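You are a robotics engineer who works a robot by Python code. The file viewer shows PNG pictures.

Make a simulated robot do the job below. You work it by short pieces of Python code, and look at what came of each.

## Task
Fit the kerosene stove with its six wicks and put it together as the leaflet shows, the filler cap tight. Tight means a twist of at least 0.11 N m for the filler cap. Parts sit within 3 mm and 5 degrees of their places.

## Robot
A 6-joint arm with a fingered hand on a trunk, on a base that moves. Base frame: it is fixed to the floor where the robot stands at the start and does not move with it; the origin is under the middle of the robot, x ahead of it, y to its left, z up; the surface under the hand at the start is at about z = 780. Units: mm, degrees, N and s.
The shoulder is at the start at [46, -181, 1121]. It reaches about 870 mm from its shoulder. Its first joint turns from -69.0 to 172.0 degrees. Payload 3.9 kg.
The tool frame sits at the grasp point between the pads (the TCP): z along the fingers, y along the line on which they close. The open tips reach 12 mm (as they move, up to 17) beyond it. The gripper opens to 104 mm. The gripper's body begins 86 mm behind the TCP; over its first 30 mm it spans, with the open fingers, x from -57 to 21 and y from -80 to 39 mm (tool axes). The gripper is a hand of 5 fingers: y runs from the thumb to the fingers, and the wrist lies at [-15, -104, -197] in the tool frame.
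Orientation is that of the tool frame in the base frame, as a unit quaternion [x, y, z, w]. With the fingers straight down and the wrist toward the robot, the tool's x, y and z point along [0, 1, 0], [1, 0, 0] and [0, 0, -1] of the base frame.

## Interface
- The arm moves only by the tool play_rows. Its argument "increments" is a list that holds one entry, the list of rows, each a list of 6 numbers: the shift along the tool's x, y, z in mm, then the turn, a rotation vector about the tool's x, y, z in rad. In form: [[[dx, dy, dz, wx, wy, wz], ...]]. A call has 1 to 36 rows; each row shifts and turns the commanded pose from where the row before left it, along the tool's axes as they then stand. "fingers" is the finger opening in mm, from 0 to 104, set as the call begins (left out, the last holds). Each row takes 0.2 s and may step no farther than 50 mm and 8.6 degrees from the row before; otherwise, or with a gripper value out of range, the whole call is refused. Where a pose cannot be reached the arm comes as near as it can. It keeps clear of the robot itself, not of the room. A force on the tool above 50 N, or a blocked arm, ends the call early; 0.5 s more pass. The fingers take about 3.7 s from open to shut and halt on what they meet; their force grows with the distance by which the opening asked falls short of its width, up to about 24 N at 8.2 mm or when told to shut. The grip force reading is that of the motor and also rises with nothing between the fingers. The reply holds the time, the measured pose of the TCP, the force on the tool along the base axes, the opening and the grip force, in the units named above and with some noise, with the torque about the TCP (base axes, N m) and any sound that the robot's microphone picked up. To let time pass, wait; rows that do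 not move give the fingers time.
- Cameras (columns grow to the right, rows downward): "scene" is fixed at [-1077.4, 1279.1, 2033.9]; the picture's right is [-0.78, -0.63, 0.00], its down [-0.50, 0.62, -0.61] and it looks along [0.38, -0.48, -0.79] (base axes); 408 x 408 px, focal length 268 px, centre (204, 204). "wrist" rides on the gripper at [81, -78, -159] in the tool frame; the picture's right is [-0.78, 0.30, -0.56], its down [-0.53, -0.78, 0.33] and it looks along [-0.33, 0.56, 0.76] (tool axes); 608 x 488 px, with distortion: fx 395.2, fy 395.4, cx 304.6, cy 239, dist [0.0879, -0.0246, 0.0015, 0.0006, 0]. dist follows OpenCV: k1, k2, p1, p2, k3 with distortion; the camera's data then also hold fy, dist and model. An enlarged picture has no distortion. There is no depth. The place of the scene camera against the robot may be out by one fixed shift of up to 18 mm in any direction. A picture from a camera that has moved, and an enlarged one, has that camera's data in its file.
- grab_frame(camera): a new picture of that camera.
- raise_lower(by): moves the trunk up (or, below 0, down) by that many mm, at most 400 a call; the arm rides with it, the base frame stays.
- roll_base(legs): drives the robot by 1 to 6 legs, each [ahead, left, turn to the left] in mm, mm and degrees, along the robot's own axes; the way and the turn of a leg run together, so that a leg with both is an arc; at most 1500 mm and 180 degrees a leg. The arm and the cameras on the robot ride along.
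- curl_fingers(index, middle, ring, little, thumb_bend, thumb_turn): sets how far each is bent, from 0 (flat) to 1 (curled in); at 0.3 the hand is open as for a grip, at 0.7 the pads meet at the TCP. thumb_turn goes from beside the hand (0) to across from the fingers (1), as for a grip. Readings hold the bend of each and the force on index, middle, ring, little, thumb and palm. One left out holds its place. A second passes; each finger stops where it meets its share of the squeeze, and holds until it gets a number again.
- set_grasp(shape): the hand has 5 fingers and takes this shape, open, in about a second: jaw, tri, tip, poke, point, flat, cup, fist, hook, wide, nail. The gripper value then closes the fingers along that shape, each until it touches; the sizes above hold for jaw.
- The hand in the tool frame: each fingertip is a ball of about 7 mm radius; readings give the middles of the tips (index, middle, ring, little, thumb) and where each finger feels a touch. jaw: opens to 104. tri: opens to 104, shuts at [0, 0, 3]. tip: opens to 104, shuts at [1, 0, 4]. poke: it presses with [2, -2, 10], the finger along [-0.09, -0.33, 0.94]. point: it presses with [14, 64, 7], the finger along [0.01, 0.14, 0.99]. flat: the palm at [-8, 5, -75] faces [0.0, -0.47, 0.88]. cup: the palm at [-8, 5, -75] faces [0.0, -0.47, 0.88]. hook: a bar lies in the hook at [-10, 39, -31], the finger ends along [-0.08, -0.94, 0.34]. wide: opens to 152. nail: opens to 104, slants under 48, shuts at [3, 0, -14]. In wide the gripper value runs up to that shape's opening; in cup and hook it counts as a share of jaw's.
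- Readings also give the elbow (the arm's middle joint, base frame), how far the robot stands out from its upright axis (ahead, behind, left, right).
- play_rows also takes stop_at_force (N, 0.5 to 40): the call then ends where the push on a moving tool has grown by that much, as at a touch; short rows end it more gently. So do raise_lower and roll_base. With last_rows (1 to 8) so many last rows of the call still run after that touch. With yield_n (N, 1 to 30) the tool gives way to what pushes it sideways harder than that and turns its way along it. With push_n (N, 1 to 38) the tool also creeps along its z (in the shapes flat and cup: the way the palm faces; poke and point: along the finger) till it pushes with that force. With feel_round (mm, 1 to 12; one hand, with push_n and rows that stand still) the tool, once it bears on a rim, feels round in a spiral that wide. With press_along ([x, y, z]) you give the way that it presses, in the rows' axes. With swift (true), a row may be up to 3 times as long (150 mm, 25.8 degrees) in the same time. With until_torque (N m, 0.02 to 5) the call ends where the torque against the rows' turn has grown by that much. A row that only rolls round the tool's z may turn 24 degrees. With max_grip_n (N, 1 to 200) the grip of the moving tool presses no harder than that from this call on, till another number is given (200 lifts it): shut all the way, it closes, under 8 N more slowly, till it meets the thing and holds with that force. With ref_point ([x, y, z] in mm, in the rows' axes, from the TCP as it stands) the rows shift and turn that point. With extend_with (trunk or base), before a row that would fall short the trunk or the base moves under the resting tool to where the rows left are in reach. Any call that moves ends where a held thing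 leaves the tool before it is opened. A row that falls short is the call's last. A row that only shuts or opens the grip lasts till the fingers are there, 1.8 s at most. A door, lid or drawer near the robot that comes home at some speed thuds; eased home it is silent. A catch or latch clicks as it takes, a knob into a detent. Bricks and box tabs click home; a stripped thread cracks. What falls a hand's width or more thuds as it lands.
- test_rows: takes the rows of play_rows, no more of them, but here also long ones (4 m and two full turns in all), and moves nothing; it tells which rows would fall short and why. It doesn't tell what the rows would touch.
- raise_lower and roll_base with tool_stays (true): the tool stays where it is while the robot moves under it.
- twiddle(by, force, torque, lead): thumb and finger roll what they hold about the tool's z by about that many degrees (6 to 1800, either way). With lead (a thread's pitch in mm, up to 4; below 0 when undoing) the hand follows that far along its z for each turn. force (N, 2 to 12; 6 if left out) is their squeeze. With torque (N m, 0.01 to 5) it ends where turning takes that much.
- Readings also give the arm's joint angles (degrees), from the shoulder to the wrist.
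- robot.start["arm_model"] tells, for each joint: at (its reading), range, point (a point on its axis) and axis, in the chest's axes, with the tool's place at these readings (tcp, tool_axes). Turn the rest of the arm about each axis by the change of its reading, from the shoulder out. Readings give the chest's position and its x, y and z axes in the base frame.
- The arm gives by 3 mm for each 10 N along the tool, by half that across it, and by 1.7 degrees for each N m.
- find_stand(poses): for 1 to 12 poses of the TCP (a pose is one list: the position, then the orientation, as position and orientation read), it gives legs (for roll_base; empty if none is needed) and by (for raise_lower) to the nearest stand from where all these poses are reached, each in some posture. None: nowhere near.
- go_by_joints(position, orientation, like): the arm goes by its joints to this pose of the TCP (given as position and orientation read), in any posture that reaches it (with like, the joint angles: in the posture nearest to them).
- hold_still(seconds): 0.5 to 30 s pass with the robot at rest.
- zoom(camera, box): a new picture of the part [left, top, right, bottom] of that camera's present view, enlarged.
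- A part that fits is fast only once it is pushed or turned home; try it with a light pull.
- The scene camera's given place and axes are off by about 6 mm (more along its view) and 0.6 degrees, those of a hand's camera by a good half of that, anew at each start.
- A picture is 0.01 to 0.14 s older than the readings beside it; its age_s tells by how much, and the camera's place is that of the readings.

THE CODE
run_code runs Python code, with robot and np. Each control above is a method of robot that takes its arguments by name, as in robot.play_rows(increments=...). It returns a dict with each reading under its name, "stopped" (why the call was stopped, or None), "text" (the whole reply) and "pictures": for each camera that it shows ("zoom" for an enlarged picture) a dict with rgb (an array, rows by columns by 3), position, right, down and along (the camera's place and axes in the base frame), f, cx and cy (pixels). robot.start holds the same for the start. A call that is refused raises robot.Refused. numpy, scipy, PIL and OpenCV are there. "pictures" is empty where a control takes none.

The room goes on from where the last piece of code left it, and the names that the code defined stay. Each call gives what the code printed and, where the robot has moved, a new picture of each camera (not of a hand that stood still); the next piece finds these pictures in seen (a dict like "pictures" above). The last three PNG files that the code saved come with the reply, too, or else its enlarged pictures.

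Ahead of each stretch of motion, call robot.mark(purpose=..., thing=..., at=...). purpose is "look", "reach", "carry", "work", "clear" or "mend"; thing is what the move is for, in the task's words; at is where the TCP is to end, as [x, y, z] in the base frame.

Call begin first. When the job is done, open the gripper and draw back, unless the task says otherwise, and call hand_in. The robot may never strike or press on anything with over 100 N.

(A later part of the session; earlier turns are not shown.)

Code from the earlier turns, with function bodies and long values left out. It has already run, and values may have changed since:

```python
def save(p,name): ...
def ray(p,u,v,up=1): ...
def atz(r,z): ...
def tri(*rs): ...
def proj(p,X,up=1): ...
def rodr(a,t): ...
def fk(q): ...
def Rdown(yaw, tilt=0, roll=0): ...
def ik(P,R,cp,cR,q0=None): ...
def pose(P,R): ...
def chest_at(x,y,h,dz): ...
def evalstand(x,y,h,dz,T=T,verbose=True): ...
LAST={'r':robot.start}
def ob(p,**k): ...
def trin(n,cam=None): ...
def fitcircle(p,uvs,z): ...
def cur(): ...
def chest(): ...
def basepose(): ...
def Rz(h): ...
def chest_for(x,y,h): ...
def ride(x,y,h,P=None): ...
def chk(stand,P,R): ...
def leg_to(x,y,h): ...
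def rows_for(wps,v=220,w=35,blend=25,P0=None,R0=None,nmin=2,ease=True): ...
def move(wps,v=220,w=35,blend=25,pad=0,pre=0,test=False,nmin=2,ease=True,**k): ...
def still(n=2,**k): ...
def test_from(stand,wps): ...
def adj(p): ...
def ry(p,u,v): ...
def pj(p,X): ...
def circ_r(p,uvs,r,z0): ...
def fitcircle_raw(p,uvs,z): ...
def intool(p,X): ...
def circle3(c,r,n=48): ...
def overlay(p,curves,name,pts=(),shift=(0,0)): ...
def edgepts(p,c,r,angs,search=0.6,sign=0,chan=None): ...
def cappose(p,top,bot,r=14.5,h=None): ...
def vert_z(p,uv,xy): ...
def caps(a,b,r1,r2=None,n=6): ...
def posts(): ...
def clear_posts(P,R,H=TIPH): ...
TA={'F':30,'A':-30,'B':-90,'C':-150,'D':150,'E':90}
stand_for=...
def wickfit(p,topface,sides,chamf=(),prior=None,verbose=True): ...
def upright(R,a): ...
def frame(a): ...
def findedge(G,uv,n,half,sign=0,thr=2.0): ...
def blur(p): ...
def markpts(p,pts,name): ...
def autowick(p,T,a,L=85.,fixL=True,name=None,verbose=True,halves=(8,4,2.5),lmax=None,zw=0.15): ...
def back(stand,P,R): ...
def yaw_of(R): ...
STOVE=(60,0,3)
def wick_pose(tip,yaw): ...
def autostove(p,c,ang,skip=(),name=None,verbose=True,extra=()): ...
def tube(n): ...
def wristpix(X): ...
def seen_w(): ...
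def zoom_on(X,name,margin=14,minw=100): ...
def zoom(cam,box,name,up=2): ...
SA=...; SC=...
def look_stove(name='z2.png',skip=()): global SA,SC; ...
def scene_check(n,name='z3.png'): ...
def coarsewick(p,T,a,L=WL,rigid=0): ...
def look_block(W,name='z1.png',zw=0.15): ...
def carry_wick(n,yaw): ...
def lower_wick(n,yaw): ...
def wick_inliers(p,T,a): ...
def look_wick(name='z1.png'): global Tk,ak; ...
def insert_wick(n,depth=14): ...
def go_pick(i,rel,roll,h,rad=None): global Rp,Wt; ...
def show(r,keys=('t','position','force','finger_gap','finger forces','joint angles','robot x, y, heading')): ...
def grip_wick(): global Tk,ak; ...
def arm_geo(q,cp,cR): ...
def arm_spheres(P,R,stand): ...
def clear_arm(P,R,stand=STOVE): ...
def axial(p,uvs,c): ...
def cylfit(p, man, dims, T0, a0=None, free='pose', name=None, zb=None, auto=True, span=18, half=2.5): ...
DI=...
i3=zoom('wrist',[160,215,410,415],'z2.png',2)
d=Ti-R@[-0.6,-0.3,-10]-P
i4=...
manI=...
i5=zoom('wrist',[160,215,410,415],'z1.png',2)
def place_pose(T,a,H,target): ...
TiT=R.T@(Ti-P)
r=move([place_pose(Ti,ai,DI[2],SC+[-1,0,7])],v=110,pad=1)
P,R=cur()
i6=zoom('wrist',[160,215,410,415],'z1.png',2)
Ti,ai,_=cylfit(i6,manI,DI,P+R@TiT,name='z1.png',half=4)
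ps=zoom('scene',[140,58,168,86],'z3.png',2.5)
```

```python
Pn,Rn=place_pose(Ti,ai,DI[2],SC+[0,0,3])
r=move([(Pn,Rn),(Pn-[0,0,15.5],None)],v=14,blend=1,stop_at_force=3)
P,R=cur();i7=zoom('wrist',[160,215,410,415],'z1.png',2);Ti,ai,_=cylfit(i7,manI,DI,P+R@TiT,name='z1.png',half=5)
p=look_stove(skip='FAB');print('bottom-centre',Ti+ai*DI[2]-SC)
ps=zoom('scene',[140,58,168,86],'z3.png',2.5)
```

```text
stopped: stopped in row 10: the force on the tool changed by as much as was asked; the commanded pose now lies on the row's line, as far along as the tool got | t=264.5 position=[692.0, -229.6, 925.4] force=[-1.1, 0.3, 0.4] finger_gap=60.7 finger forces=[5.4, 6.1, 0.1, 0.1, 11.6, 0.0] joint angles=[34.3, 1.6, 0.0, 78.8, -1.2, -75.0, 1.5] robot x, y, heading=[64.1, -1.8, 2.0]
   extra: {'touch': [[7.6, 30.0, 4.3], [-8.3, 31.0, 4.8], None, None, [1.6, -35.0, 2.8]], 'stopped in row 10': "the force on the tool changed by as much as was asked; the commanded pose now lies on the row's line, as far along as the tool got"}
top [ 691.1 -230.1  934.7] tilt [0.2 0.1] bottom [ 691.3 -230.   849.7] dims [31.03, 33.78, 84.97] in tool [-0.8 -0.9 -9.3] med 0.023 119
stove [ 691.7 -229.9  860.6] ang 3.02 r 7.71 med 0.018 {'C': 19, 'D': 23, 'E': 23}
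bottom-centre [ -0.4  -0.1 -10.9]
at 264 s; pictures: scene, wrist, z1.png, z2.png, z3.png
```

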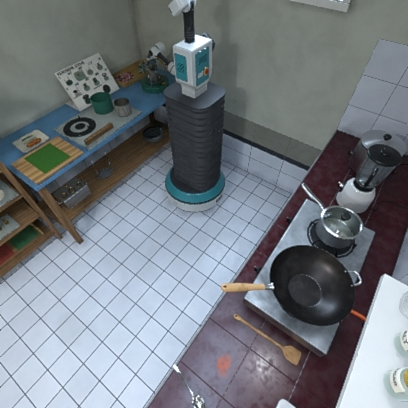

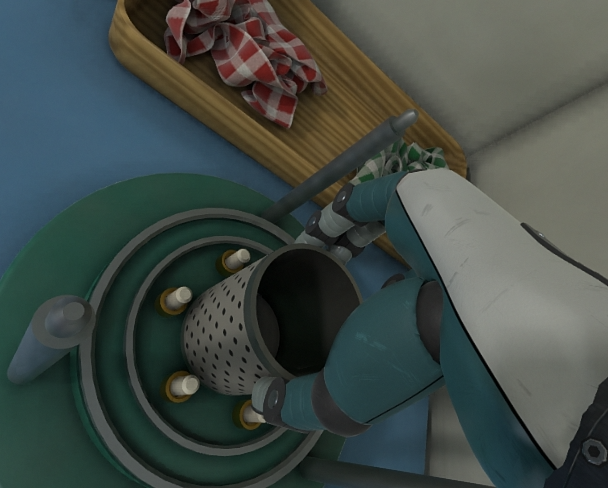

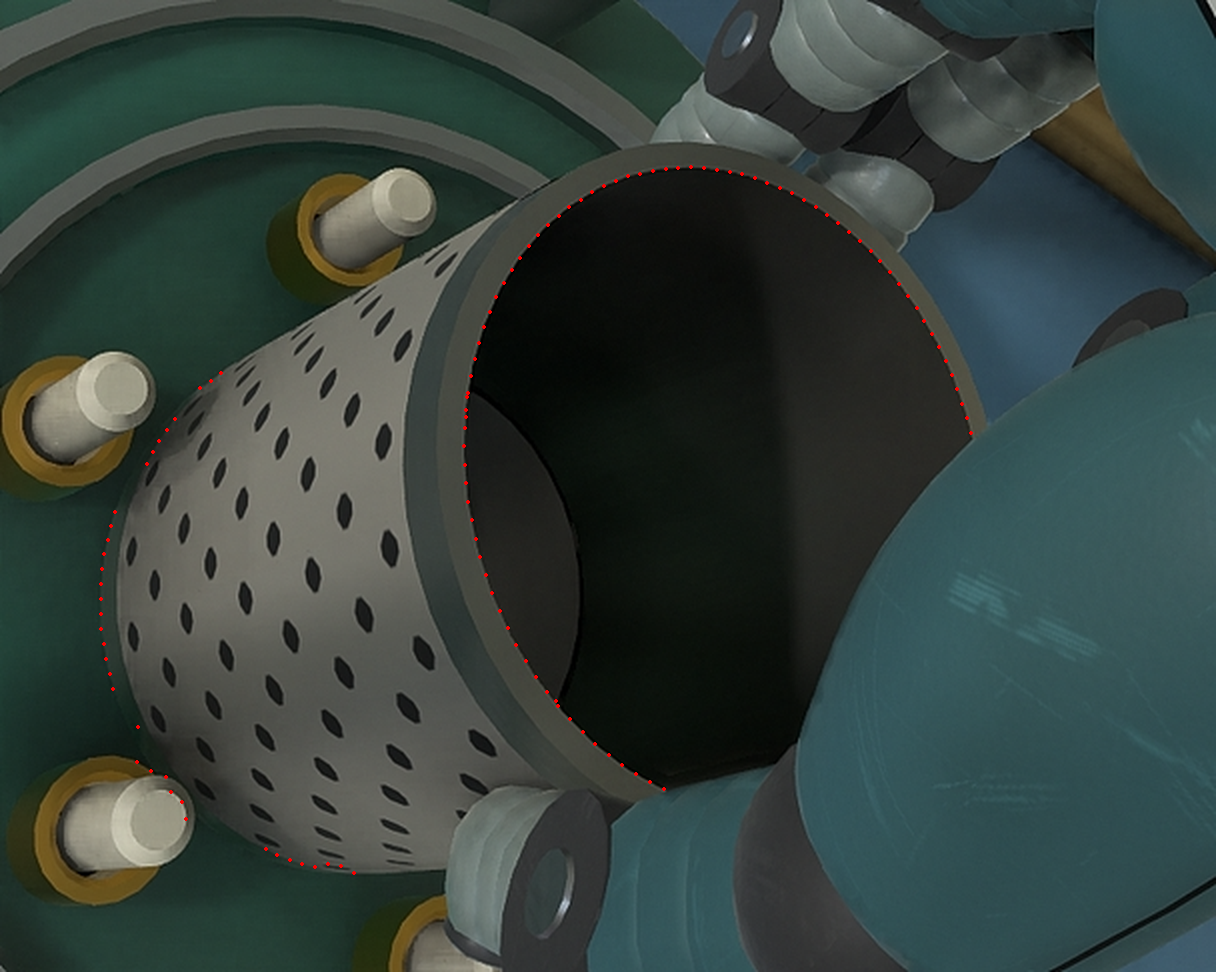

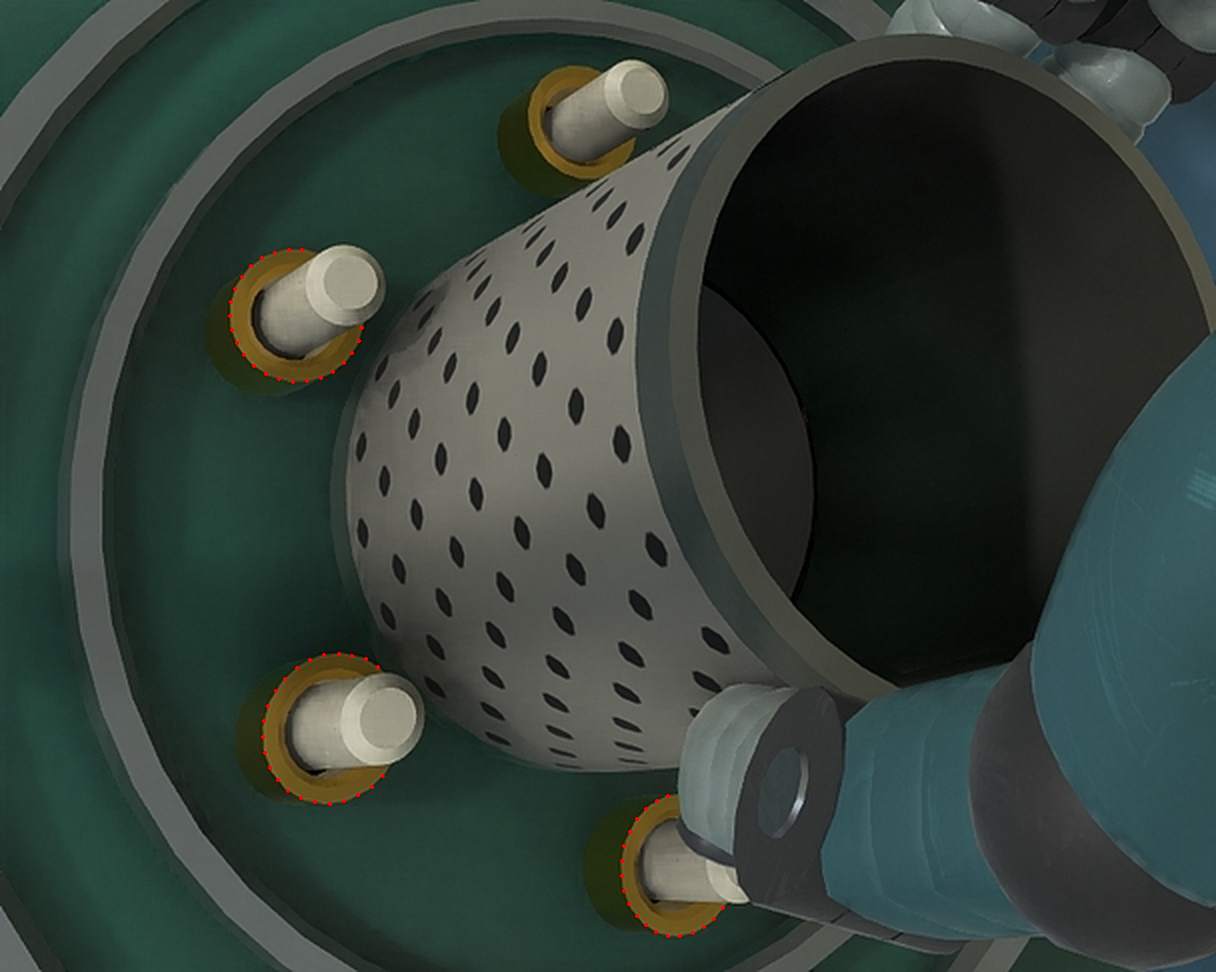

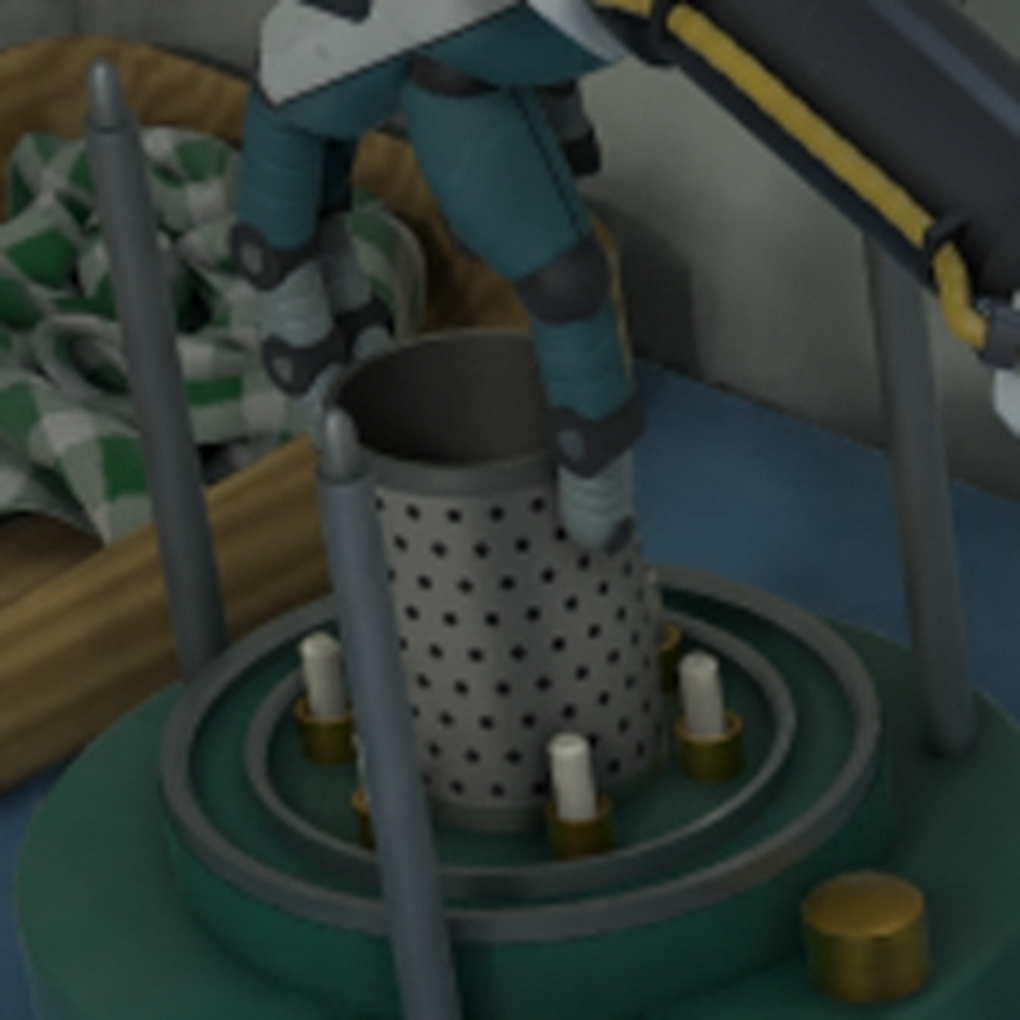

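```python
import inspect
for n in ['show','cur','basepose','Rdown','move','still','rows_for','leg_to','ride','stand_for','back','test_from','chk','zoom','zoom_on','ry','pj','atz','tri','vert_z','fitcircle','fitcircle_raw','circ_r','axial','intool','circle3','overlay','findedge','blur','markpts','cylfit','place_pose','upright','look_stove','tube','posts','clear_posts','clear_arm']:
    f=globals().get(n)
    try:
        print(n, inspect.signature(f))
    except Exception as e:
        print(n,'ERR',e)
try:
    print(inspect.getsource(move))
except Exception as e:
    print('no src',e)
print(LAST['text'])
print(cur(), basepose(), SC, SA)
```

```text
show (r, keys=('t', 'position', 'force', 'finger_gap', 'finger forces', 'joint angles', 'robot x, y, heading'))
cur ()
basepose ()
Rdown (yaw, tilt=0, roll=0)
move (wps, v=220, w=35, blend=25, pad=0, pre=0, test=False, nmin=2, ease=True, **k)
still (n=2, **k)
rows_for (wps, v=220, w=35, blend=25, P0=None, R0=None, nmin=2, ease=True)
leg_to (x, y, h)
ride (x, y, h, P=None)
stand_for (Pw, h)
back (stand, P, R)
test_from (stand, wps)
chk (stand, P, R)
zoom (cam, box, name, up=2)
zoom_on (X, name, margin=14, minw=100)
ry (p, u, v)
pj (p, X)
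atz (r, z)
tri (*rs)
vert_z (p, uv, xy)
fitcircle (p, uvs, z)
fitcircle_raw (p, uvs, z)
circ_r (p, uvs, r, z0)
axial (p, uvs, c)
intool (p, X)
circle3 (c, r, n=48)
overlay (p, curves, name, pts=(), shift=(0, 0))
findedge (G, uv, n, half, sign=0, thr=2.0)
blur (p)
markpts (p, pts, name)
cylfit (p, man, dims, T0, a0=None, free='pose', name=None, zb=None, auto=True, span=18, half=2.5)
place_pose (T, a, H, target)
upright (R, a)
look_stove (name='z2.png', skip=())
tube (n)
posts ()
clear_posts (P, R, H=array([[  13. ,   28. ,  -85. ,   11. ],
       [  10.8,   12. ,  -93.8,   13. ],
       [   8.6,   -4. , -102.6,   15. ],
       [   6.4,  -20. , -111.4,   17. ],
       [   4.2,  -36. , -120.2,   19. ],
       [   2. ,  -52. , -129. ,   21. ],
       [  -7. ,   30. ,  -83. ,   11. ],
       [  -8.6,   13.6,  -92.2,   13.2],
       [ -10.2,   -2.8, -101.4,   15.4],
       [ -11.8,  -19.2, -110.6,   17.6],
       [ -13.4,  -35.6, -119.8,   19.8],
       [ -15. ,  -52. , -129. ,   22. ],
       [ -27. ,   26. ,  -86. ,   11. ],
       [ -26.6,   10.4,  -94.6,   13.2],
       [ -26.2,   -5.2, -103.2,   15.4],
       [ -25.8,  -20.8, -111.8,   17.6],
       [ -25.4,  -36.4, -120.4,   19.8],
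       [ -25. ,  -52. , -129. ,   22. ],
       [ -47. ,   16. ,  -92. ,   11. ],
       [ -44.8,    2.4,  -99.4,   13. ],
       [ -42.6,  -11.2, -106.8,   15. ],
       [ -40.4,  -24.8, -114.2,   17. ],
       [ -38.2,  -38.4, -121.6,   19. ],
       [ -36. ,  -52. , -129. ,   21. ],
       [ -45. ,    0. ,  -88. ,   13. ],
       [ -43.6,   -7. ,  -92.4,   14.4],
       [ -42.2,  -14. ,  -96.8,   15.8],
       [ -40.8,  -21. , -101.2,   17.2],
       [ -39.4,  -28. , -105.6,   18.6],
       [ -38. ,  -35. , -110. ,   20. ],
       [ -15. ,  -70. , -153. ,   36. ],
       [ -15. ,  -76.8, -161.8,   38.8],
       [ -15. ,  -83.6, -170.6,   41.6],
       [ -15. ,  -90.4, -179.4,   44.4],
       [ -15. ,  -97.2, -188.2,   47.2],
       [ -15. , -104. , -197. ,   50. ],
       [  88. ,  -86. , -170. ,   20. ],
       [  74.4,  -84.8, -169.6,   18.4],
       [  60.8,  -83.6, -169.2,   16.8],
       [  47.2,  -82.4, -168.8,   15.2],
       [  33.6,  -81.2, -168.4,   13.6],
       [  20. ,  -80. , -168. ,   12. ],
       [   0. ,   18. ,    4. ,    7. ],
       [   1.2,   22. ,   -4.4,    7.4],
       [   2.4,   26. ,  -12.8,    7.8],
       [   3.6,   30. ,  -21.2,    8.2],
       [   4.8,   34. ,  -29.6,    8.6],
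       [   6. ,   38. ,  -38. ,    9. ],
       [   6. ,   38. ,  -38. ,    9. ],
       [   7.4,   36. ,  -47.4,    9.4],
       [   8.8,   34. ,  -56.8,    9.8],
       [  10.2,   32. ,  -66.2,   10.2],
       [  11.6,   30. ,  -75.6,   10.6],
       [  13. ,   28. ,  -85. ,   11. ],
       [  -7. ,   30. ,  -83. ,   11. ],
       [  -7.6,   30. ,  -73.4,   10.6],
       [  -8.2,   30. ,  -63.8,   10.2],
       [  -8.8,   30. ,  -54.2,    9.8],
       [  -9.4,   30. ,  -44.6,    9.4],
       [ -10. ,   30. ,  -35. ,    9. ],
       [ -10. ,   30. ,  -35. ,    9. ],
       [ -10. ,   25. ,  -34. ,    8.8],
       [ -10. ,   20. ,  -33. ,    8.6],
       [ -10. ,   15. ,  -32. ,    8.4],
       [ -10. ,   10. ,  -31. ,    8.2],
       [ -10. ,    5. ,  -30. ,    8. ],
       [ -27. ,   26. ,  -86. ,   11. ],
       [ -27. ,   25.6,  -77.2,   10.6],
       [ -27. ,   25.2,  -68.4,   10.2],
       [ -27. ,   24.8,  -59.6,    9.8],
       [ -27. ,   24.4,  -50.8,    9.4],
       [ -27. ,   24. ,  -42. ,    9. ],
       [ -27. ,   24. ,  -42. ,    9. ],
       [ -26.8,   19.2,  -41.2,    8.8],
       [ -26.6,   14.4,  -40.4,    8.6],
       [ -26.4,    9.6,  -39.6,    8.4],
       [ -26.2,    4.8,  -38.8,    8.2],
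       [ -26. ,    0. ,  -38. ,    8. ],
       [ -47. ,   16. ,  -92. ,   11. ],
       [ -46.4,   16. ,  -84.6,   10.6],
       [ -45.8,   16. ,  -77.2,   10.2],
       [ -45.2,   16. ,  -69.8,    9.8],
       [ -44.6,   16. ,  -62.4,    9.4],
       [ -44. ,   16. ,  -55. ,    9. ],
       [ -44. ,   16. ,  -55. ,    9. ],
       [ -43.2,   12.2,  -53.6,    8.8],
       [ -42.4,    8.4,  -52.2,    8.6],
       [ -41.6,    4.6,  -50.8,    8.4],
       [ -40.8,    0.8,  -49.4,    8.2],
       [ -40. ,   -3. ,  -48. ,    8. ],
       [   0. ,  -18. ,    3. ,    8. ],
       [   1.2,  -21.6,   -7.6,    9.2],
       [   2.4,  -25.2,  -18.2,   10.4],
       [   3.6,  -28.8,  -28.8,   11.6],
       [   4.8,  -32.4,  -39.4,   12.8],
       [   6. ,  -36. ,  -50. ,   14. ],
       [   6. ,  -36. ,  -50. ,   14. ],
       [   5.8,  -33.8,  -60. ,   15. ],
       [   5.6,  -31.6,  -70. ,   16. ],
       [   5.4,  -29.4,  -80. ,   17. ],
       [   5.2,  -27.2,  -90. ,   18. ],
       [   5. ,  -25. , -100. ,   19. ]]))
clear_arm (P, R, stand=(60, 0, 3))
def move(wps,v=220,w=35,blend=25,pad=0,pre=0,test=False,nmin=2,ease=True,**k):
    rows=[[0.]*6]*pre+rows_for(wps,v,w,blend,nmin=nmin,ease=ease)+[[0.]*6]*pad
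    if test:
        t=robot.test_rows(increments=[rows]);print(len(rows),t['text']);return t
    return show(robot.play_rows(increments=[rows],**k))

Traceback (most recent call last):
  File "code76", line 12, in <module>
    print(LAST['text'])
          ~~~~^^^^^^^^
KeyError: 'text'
at 264 s; pictures: none, as the robot has not moved
```

```python
print({k:v for k,v in LAST.items() if k!='pictures'})
print(cur(), basepose(), SC, SA)
```

```text
{'r': {'stopped': "stopped in row 10: the force on the tool changed by as much as was asked; the commanded pose now lies on the row's line, as far along as the tool got", 'text': "t: 264.5\nposition: [692.0, -229.6, 925.4]\norientation: [0.71, 0.705, -0.006, 0.011]\nforce: [-1.1, 0.3, 0.4]\ntorque: [-0.01, -0.05, -0.02]\nfinger_gap: 60.7\ngrasp_force: 12.1\nshape: tri\nbend: [0.48, 0.48, 1.0, 1.0, 0.46, 0.99]\nfinger forces: [5.4, 6.1, 0.1, 0.1, 11.6, 0.0]\nfingertips: [[9.1, 35.5, 4.1], [-9.1, 36.0, 3.5], [-24.1, -3.6, -66.3], [-37.3, -6.5, -71.6], [0.0, -41.1, 3.2]]\ntouch: [[7.6, 30.0, 4.3], [-8.3, 31.0, 4.8], -, -, [1.6, -35.0, 2.8]]\njoint angles: [34.3, 1.6, 0.0, 78.8, -1.2, -75.0, 1.5]\nelbow: [291.0, -187.7, 1033.6]\njoints allow a turn about the tool's z of: [100.0, -80.0]\ntrunk travel left (down, up): [-395.0, 62.0]\nrobot x, y, heading: [64.1, -1.8, 2.0]\nstands out: [686.0, 321.0, 289.0, 313.0]\nchest position: [38.6, -6.4, 1292.8]\nchest axes: [[0.9992, 0.0384, -0.0127], [-0.0383, 0.9993, 0.0021], [0.0127, -0.0016, 0.9999]]\nstopped in row 10: the force on the tool changed by as much as was asked; the commanded pose now lies on the row's line, as far along as the tool got", 't': 264.5, 'position': [692.0, -229.6, 925.4], 'orientation': [0.71, 0.705, -0.006, 0.011], 'force': [-1.1, 0.3, 0.4], 'torque': [-0.01,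 -0.05, -0.02], 'finger_gap': 60.7, 'grasp_force': 12.1, 'shape': 'tri', 'bend': [0.48, 0.48, 1.0, 1.0, 0.46, 0.99], 'finger forces': [5.4, 6.1, 0.1, 0.1, 11.6, 0.0], 'fingertips': [[9.1, 35.5, 4.1], [-9.1, 36.0, 3.5], [-24.1, -3.6, -66.3], [-37.3, -6.5, -71.6], [0.0, -41.1, 3.2]], 'touch': [[7.6, 30.0, 4.3], [-8.3, 31.0, 4.8], None, None, [1.6, -35.0, 2.8]], 'joint angles': [34.3, 1.6, 0.0, 78.8, -1.2, -75.0, 1.5], 'elbow': [291.0, -187.7, 1033.6], "joints allow a turn about the tool's z of": [100.0, -80.0], 'trunk travel left (down, up)': [-395.0, 62.0], 'robot x, y, heading': [64.1, -1.8, 2.0], 'stands out': [686.0, 321.0, 289.0, 313.0], 'chest position': [38.6, -6.4, 1292.8], 'chest axes': [[0.9992, 0.0384, -0.0127], [-0.0383, 0.9993, 0.0021], [0.0127, -0.0016, 0.9999]], 'stopped in row 10': "the force on the tool changed by as much as was asked; the commanded pose now lies on the row's line, as far along as the tool got", 'pictures': {}}}
(array([ 692. , -229.6,  925.4]), array([[ 0.,  1.,  0.],
       [ 1., -0., -0.],
       [-0.,  0., -1.]])) [64.1 -1.8  2. ] [ 691.7 -229.9  860.6] 3.016514269046046
at 264 s; pictures: none, as the robot has not moved
```

```python
P,R=cur()
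robot.mark(purpose='clear',thing='inner sleeve',at=[float(P[0]),float(P[1]),1015.])
r=move([((P[0],P[1],1015),Rdown(0))],pre=3,fingers=84)
T=np.r_[SC[:2],935]
p=zoom_on(np.vstack([circle3(T,40),circle3(np.r_[SC[:2],857],86)]),'z1.png')
overlay(p,[circle3(T,31.03),circle3(T,33.78)],'z2.png')
```

```text
stopped: None | t=267.2 position=[691.3, -229.2, 1014.0] force=[0.8, 1.2, -0.1] finger_gap=84.7 finger forces=[0.0, 0.0, 0.1, 0.1, 0.0, 0.1] joint angles=[40.9, 2.5, 0.0, 85.5, 1.1, -88.9, 1.7] robot x, y, heading=[64.1, -1.8, 2.0]
at 267 s; pictures: scene, wrist, z1.png, z2.png
```

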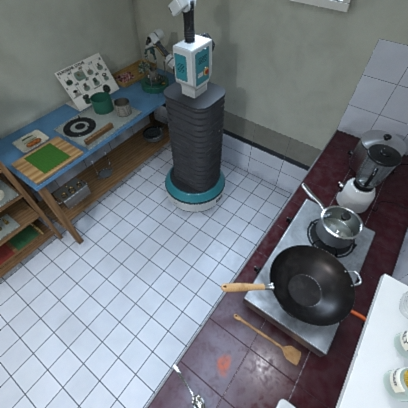

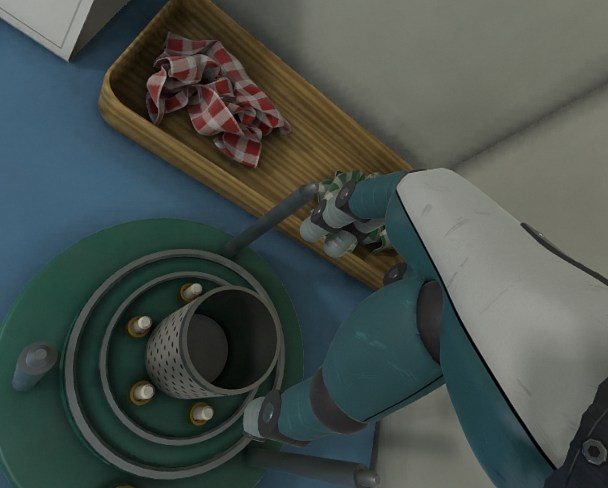

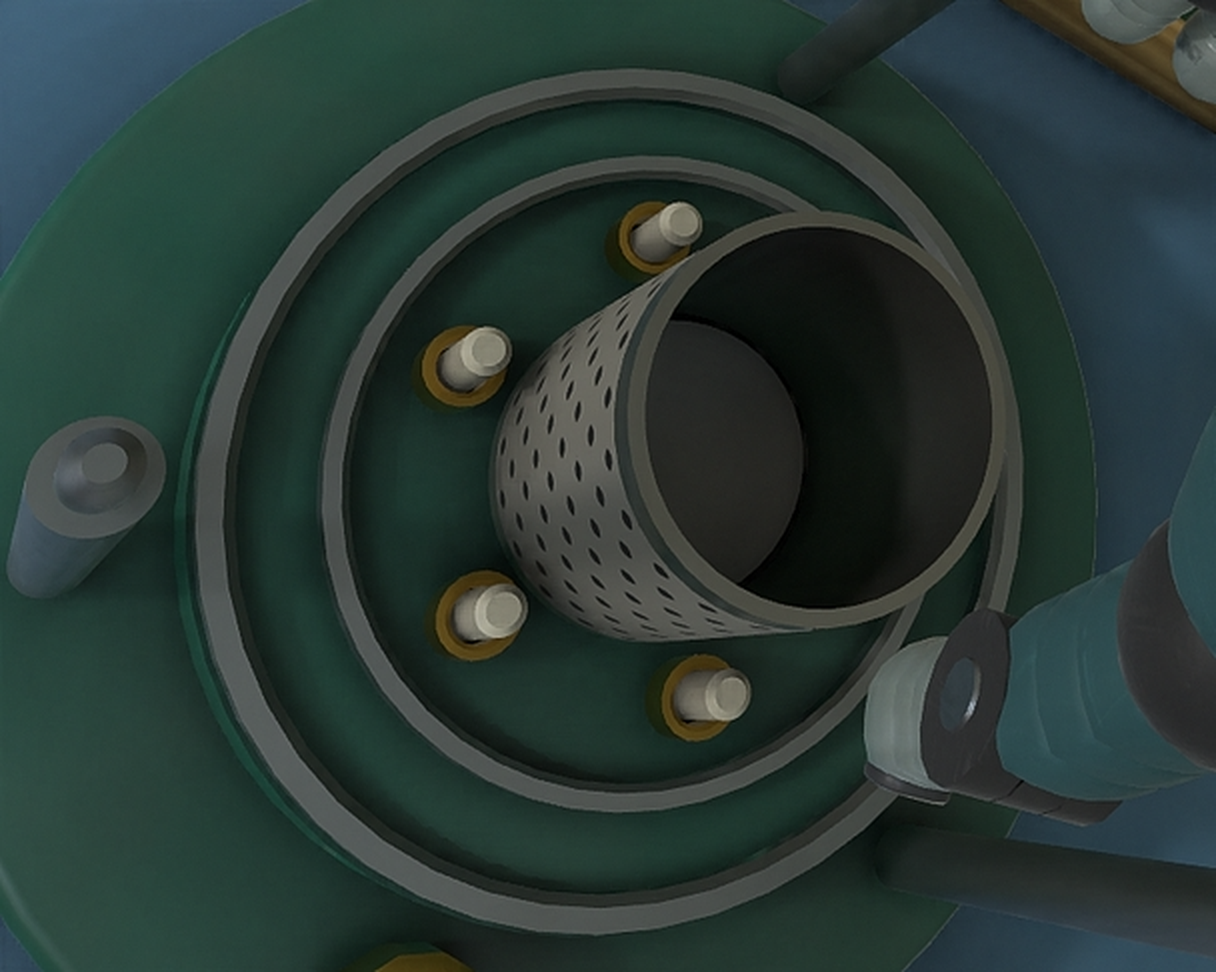

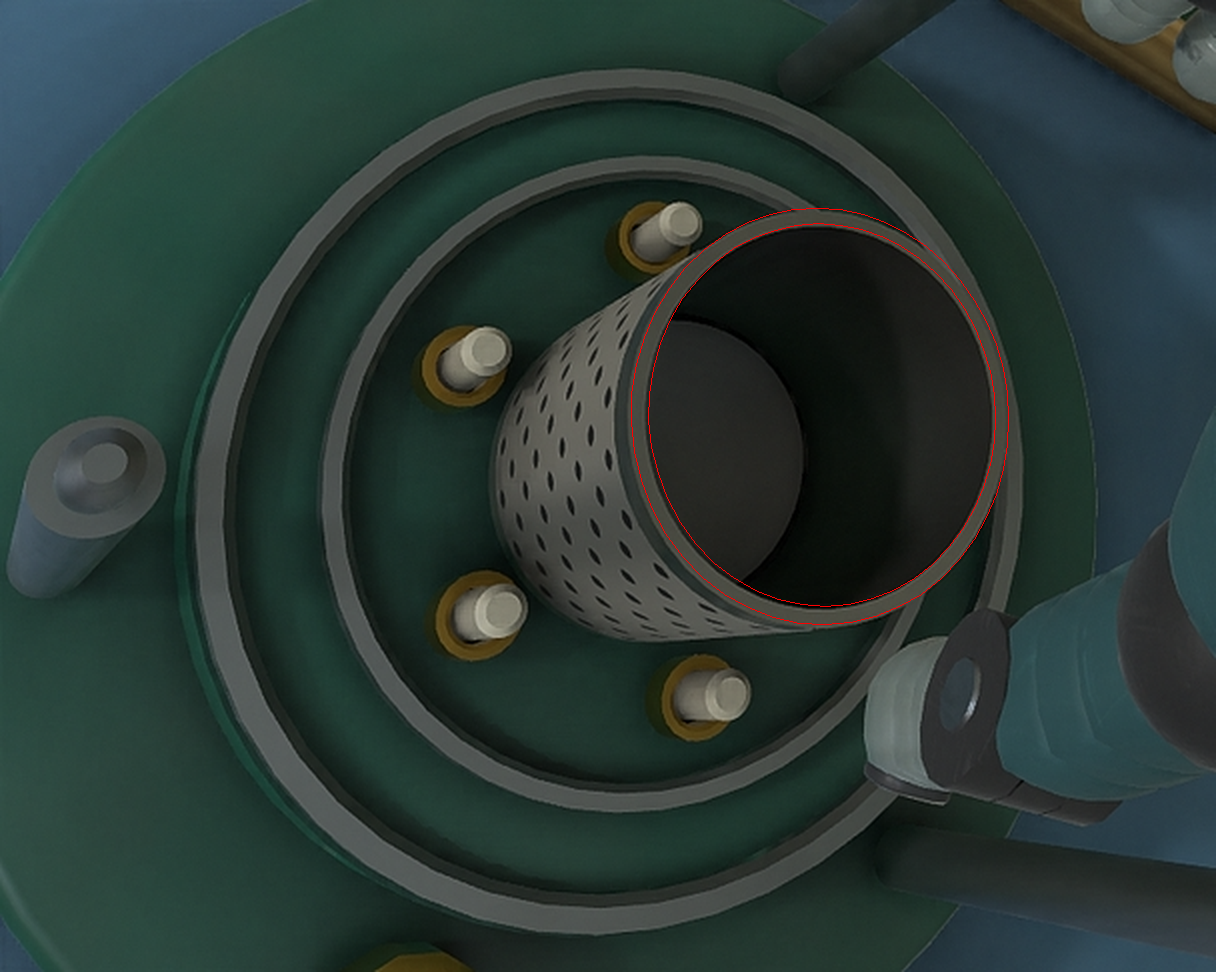

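```python
p=zoom('scene',[52,50,122,116],'z1.png',2.5)
p2=zoom('scene',[56,85,140,150],'z2.png',2.5)
for h in (40,45,50):
    st=stand_for((711,544),h);print(h,st)
    chk(st,(711,544,808),Rdown(h-2,-4))
```

```text
40 (np.float64(76.75823584880925), np.float64(337.0507680459157), 40)
(np.float64(76.75823584880925), np.float64(337.0507680459157), 40) [711 544 808] q [ 29.3   1.9  62.9   0.5 -50.7   1.7] err 0.0 elbow [ 352.7  315.6 1017.2]
45 (np.float64(97.20853126624411), np.float64(282.5604603170003), 45)
(np.float64(97.20853126624411), np.float64(282.5604603170003), 45) [711 544 808] q [ 29.3   1.9  62.9   0.5 -50.7   1.7] err 0.0 elbow [ 373.9  285.2 1017.2]
50 (np.float64(122.33015037816483), np.float64(230.05986534658268), 50)
(np.float64(122.33015037816483), np.float64(230.05986534658268), 50) [711 544 808] q [ 29.3   1.9  62.9   0.5 -50.7   1.7] err 0.0 elbow [ 397.8  256.8 1017.2]
at 267 s; pictures: z1.png, z2.png
```

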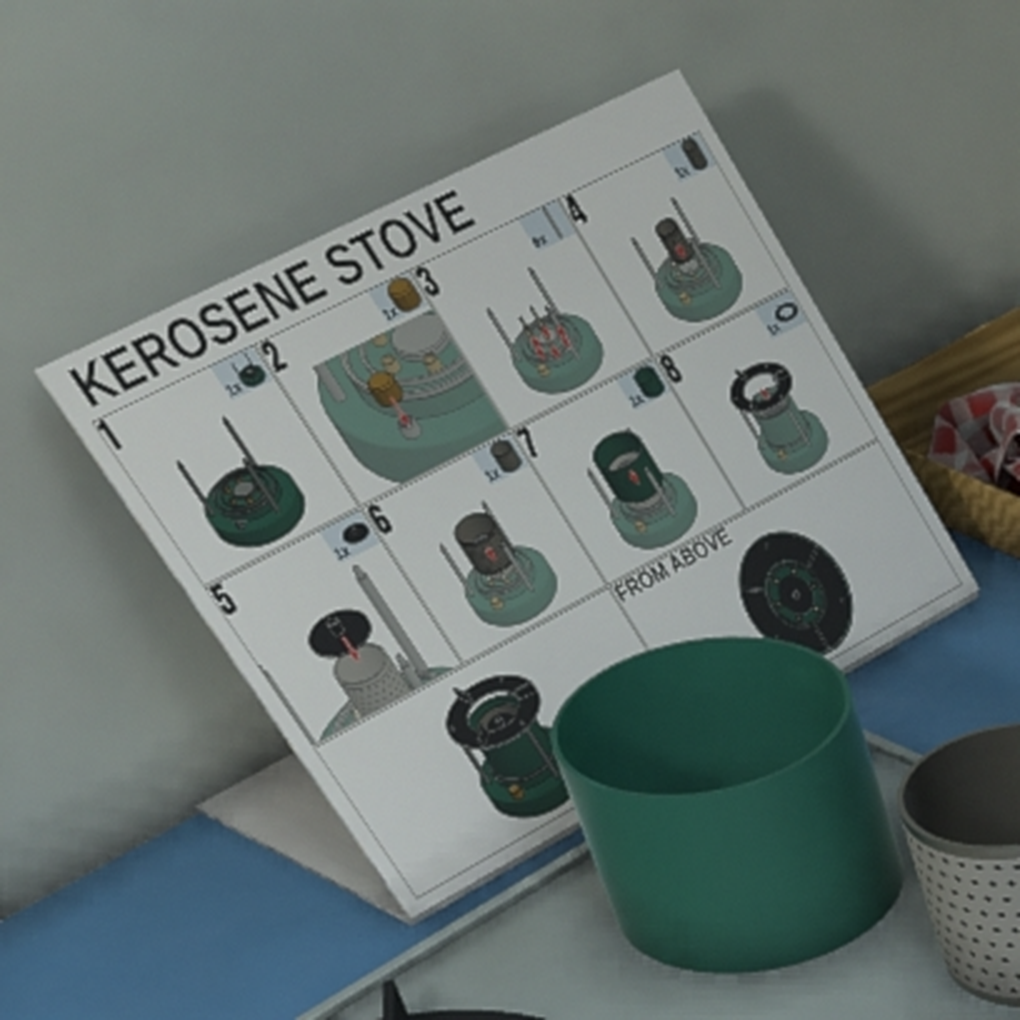

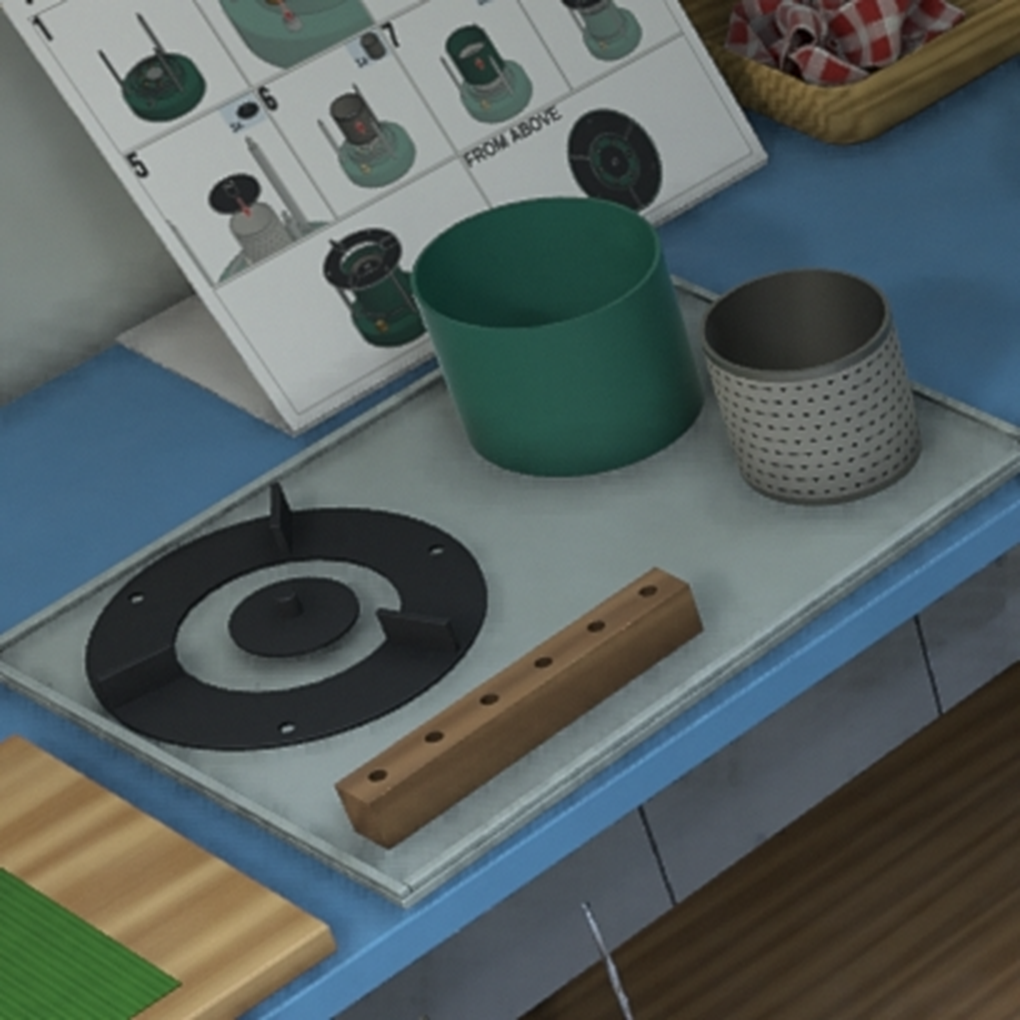

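```python
robot.mark(purpose='reach',thing='lid of the inner sleeve',at=[711.,544.,809.])
st=stand_for((711,544),45)
show(robot.roll_base(legs=[leg_to(*st)]))
show(robot.set_grasp(shape='tip'))
pA=zoom('wrist',[0,0,608,488],'z0.png',2)
pA2=zoom_on(circle3(np.array([717,547,800.]),124),'z2.png')
h=basepose()[2]
r=move([((711,544,850),Rdown(h-2,-4))],fingers=36)
pB=zoom_on(np.vstack([circle3(np.array([711,544,795.]),42),circle3(np.array([711,544,812.]),10)]),'z1.png')
```

```text
stopped: None | t=269.7 position=[710.9, 541.4, 1014.2] force=[-0.1, -0.6, 0.1] finger_gap=84.7 finger forces=[0.1, 0.0, 0.1, 0.0, 0.0, 0.0] joint angles=[40.9, 2.7, 0.0, 85.6, 1.2, -88.9, 1.7] robot x, y, heading=[98.4, 280.5, 45.4]
stopped: None | t=270.6 position=[710.7, 543.5, 1013.5] force=[-0.2, 0.3, -0.2] finger_gap=92.1 finger forces=[0.0, 0.0, 0.0, 0.0, 0.1, 0.0] joint angles=[41.0, 2.7, 0.0, 85.4, 1.2, -88.9, 1.7] robot x, y, heading=[98.3, 280.6, 45.3]
stopped: None | t=273.8 position=[711.0, 543.9, 849.1] force=[0.7, 0.4, 0.4] finger_gap=35.0 finger forces=[0.0, 0.0, 0.0, 0.0, 0.0, 0.1] joint angles=[29.1, 2.2, 0.0, 71.7, 1.1, -59.2, 1.1] robot x, y, heading=[98.3, 280.6, 45.3]
at 274 s; pictures: scene, wrist, z0.png, z2.png, z1.png
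```

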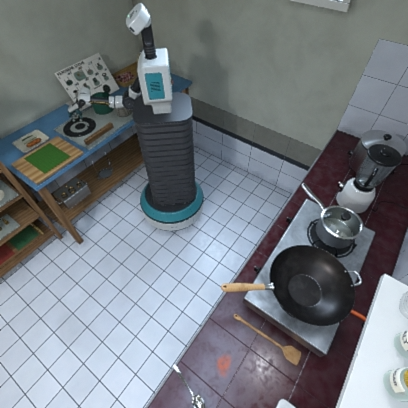

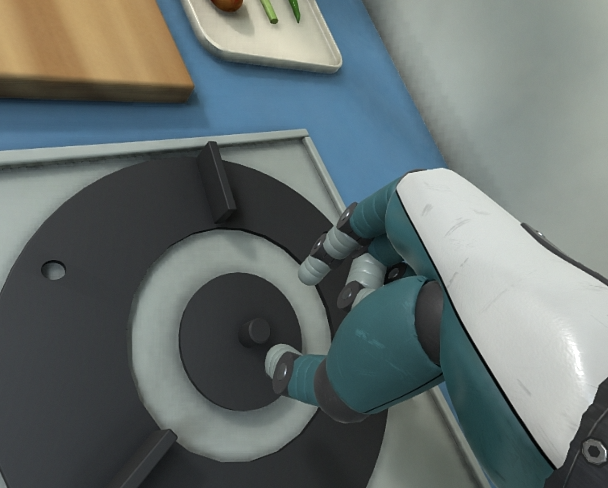

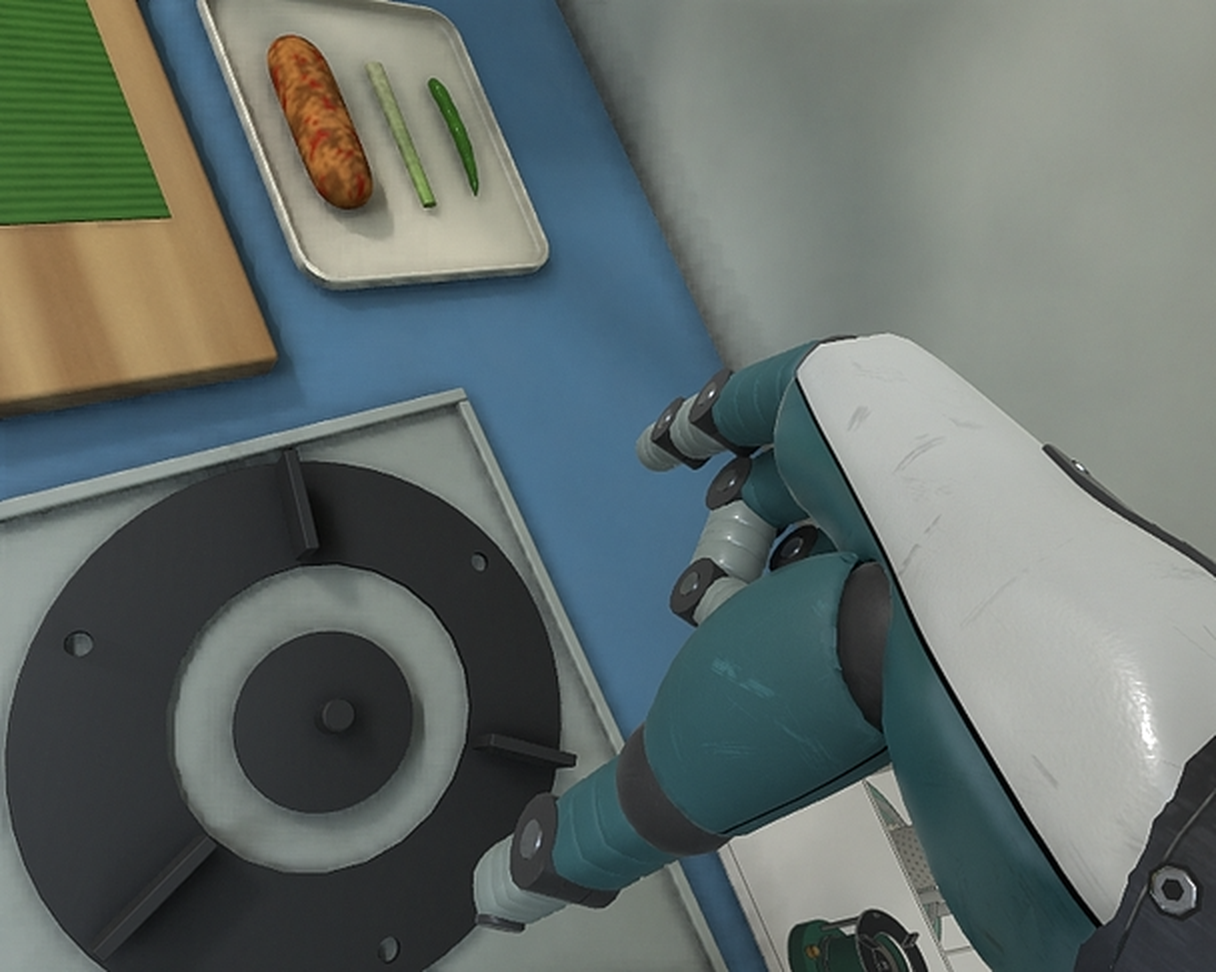

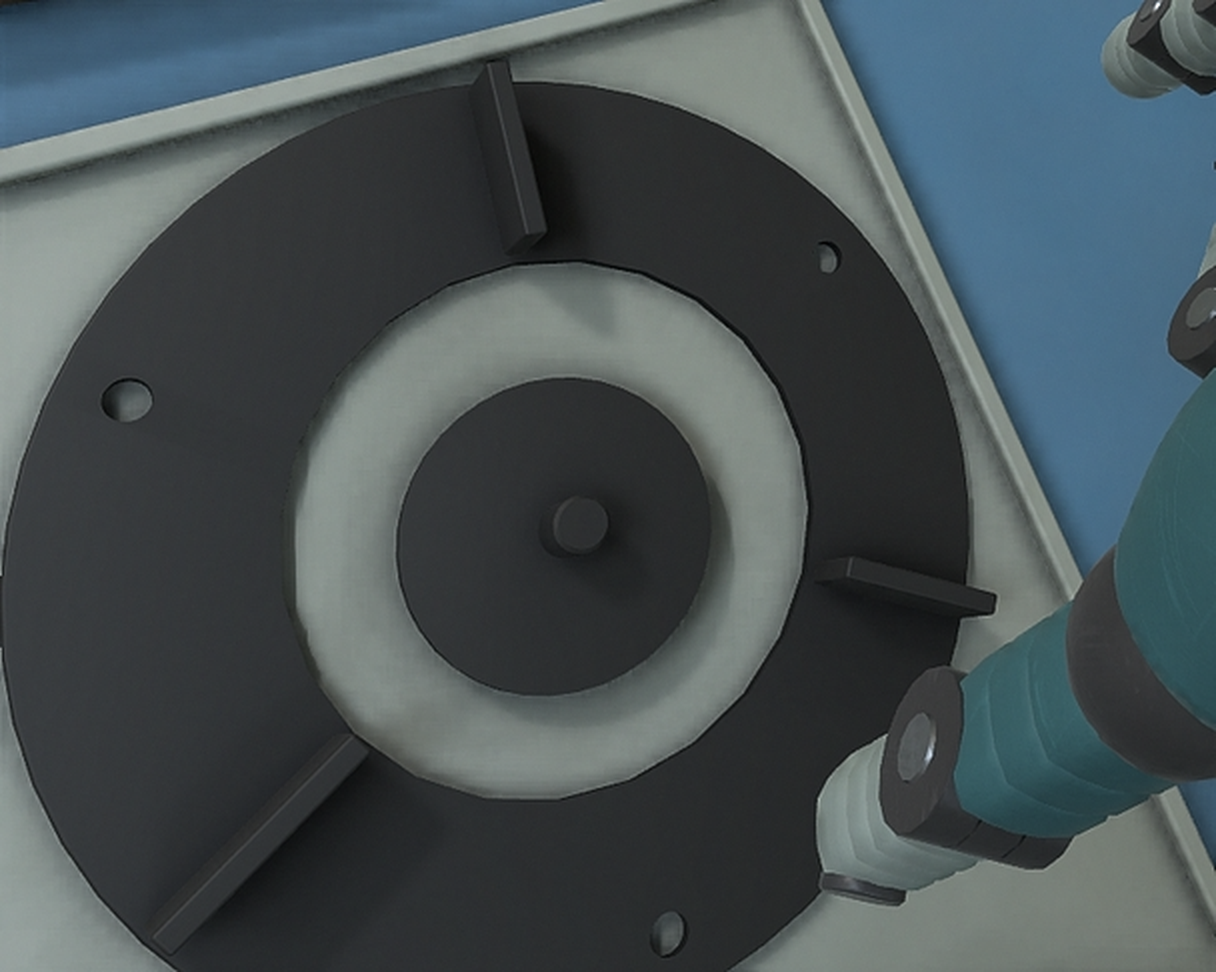

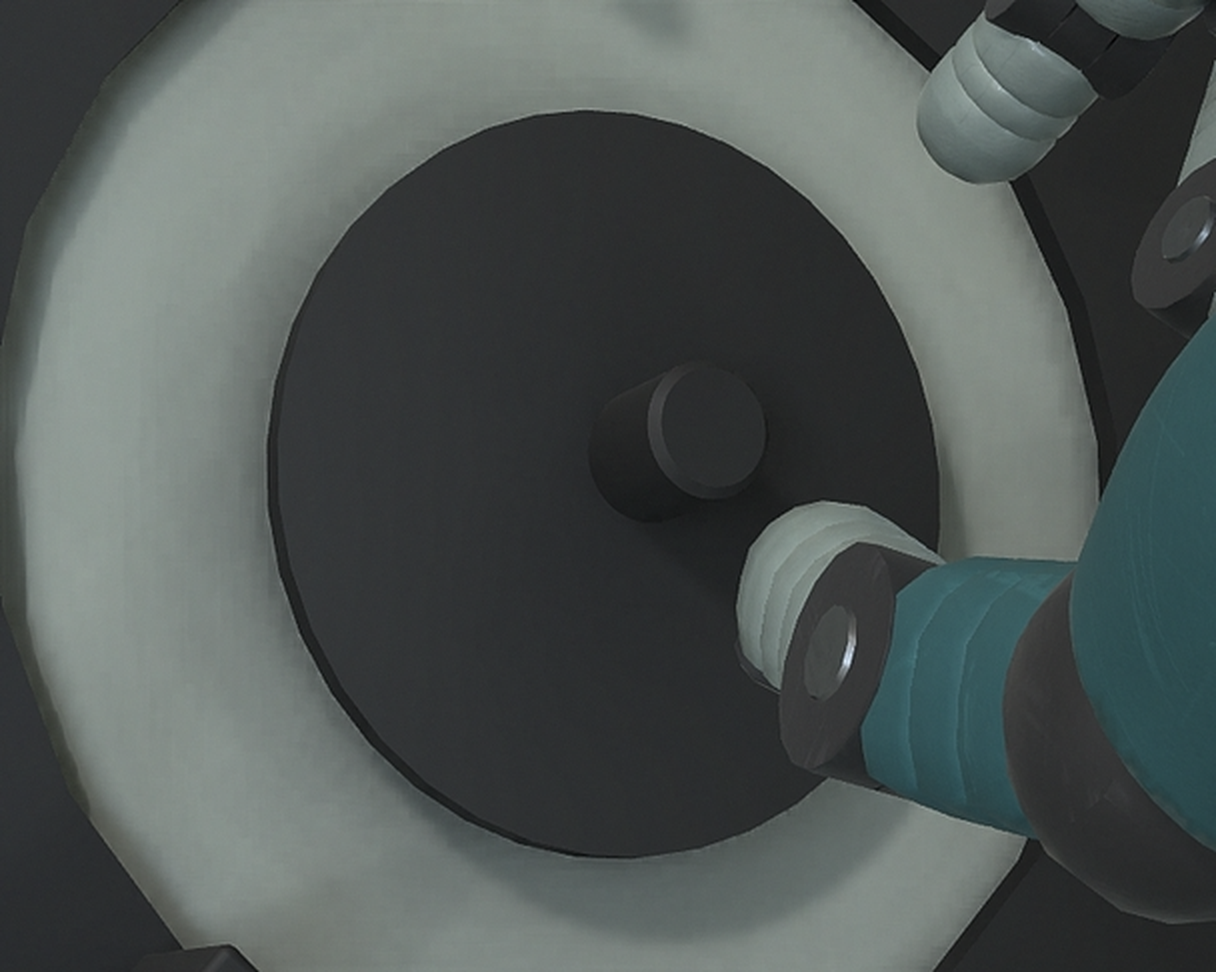

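```python
print('knob top',tri(ry(pA2,582,523),ry(pB,713.5,425)))
discB=[(590,111),(700,129),(800,192),(900,322),(937,450),(440,151),(320,272),(277,450),(303,600),(380,740),(500,830),(600,854),(720,845)]
discA=[(565,377),(650,402),(700,465),(711,520),(690,605),(620,675),(550,694),(470,672),(410,600),(398,550),(425,452),(490,395)]
for z in (792,795,798,801):
    print(z,fitcircle(pB,discB,z),fitcircle(pA2,discA,z))
kt=[(706,364),(745,380),(764,425),(750,472),(720,487),(680,470),(662,425),(675,380)]
for z in (806,808,810,812,814): print(z,fitcircle(pB,kt,z))
kb=[(589,450),(600,490),(625,513),(655,521),(600,412)]
for z in (792,795,798): print(z,fitcircle(pB,kb,z))
print('holes',[atz(ry(pA2,*u),791) for u in [(828,257),(668,934),(127,400)]])
print(LAST['r']['fingertips'])
```

```text
knob top (array([705.8, 544.9, 816.3]), [0.6281156955305431, 0.6281156955304311])
792 (array([710.9, 544.3]), np.float64(39.93), 0.17) (array([708.6, 545.6]), np.float64(39.31), 0.24)
795 (array([709.2, 544.3]), np.float64(39.36), 0.17) (array([707.7, 545.7]), np.float64(39.0), 0.24)
798 (array([707.5, 544.2]), np.float64(38.8), 0.16) (array([706.8, 545.7]), np.float64(38.7), 0.24)
801 (array([705.7, 544.2]), np.float64(38.24), 0.16) (array([705.9, 545.7]), np.float64(38.39), 0.24)
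806 (array([712.4, 544.4]), np.float64(6.29), 0.12)
808 (array([711.2, 544.4]), np.float64(6.23), 0.12)
810 (array([709.9, 544.4]), np.float64(6.16), 0.12)
812 (array([708.6, 544.3]), np.float64(6.1), 0.12)
814 (array([707.4, 544.3]), np.float64(6.04), 0.12)
792 (array([712.2, 544.4]), np.float64(7.17), 0.04)
795 (array([710.4, 544.4]), np.float64(7.07), 0.04)
798 (array([708.7, 544.3]), np.float64(6.97), 0.04)
holes [array([807.8, 591.6, 791. ]), array([701.7, 444.8, 791. ]), array([627.2, 609.6, 791. ])]
[[1.4, 24.8, 3.5], [-9.2, -3.6, -46.8], [-24.8, -7.3, -55.7], [-36.4, -7.5, -62.5], [-0.1, -26.0, 2.8]]
at 274 s; pictures: none, as the robot has not moved
```

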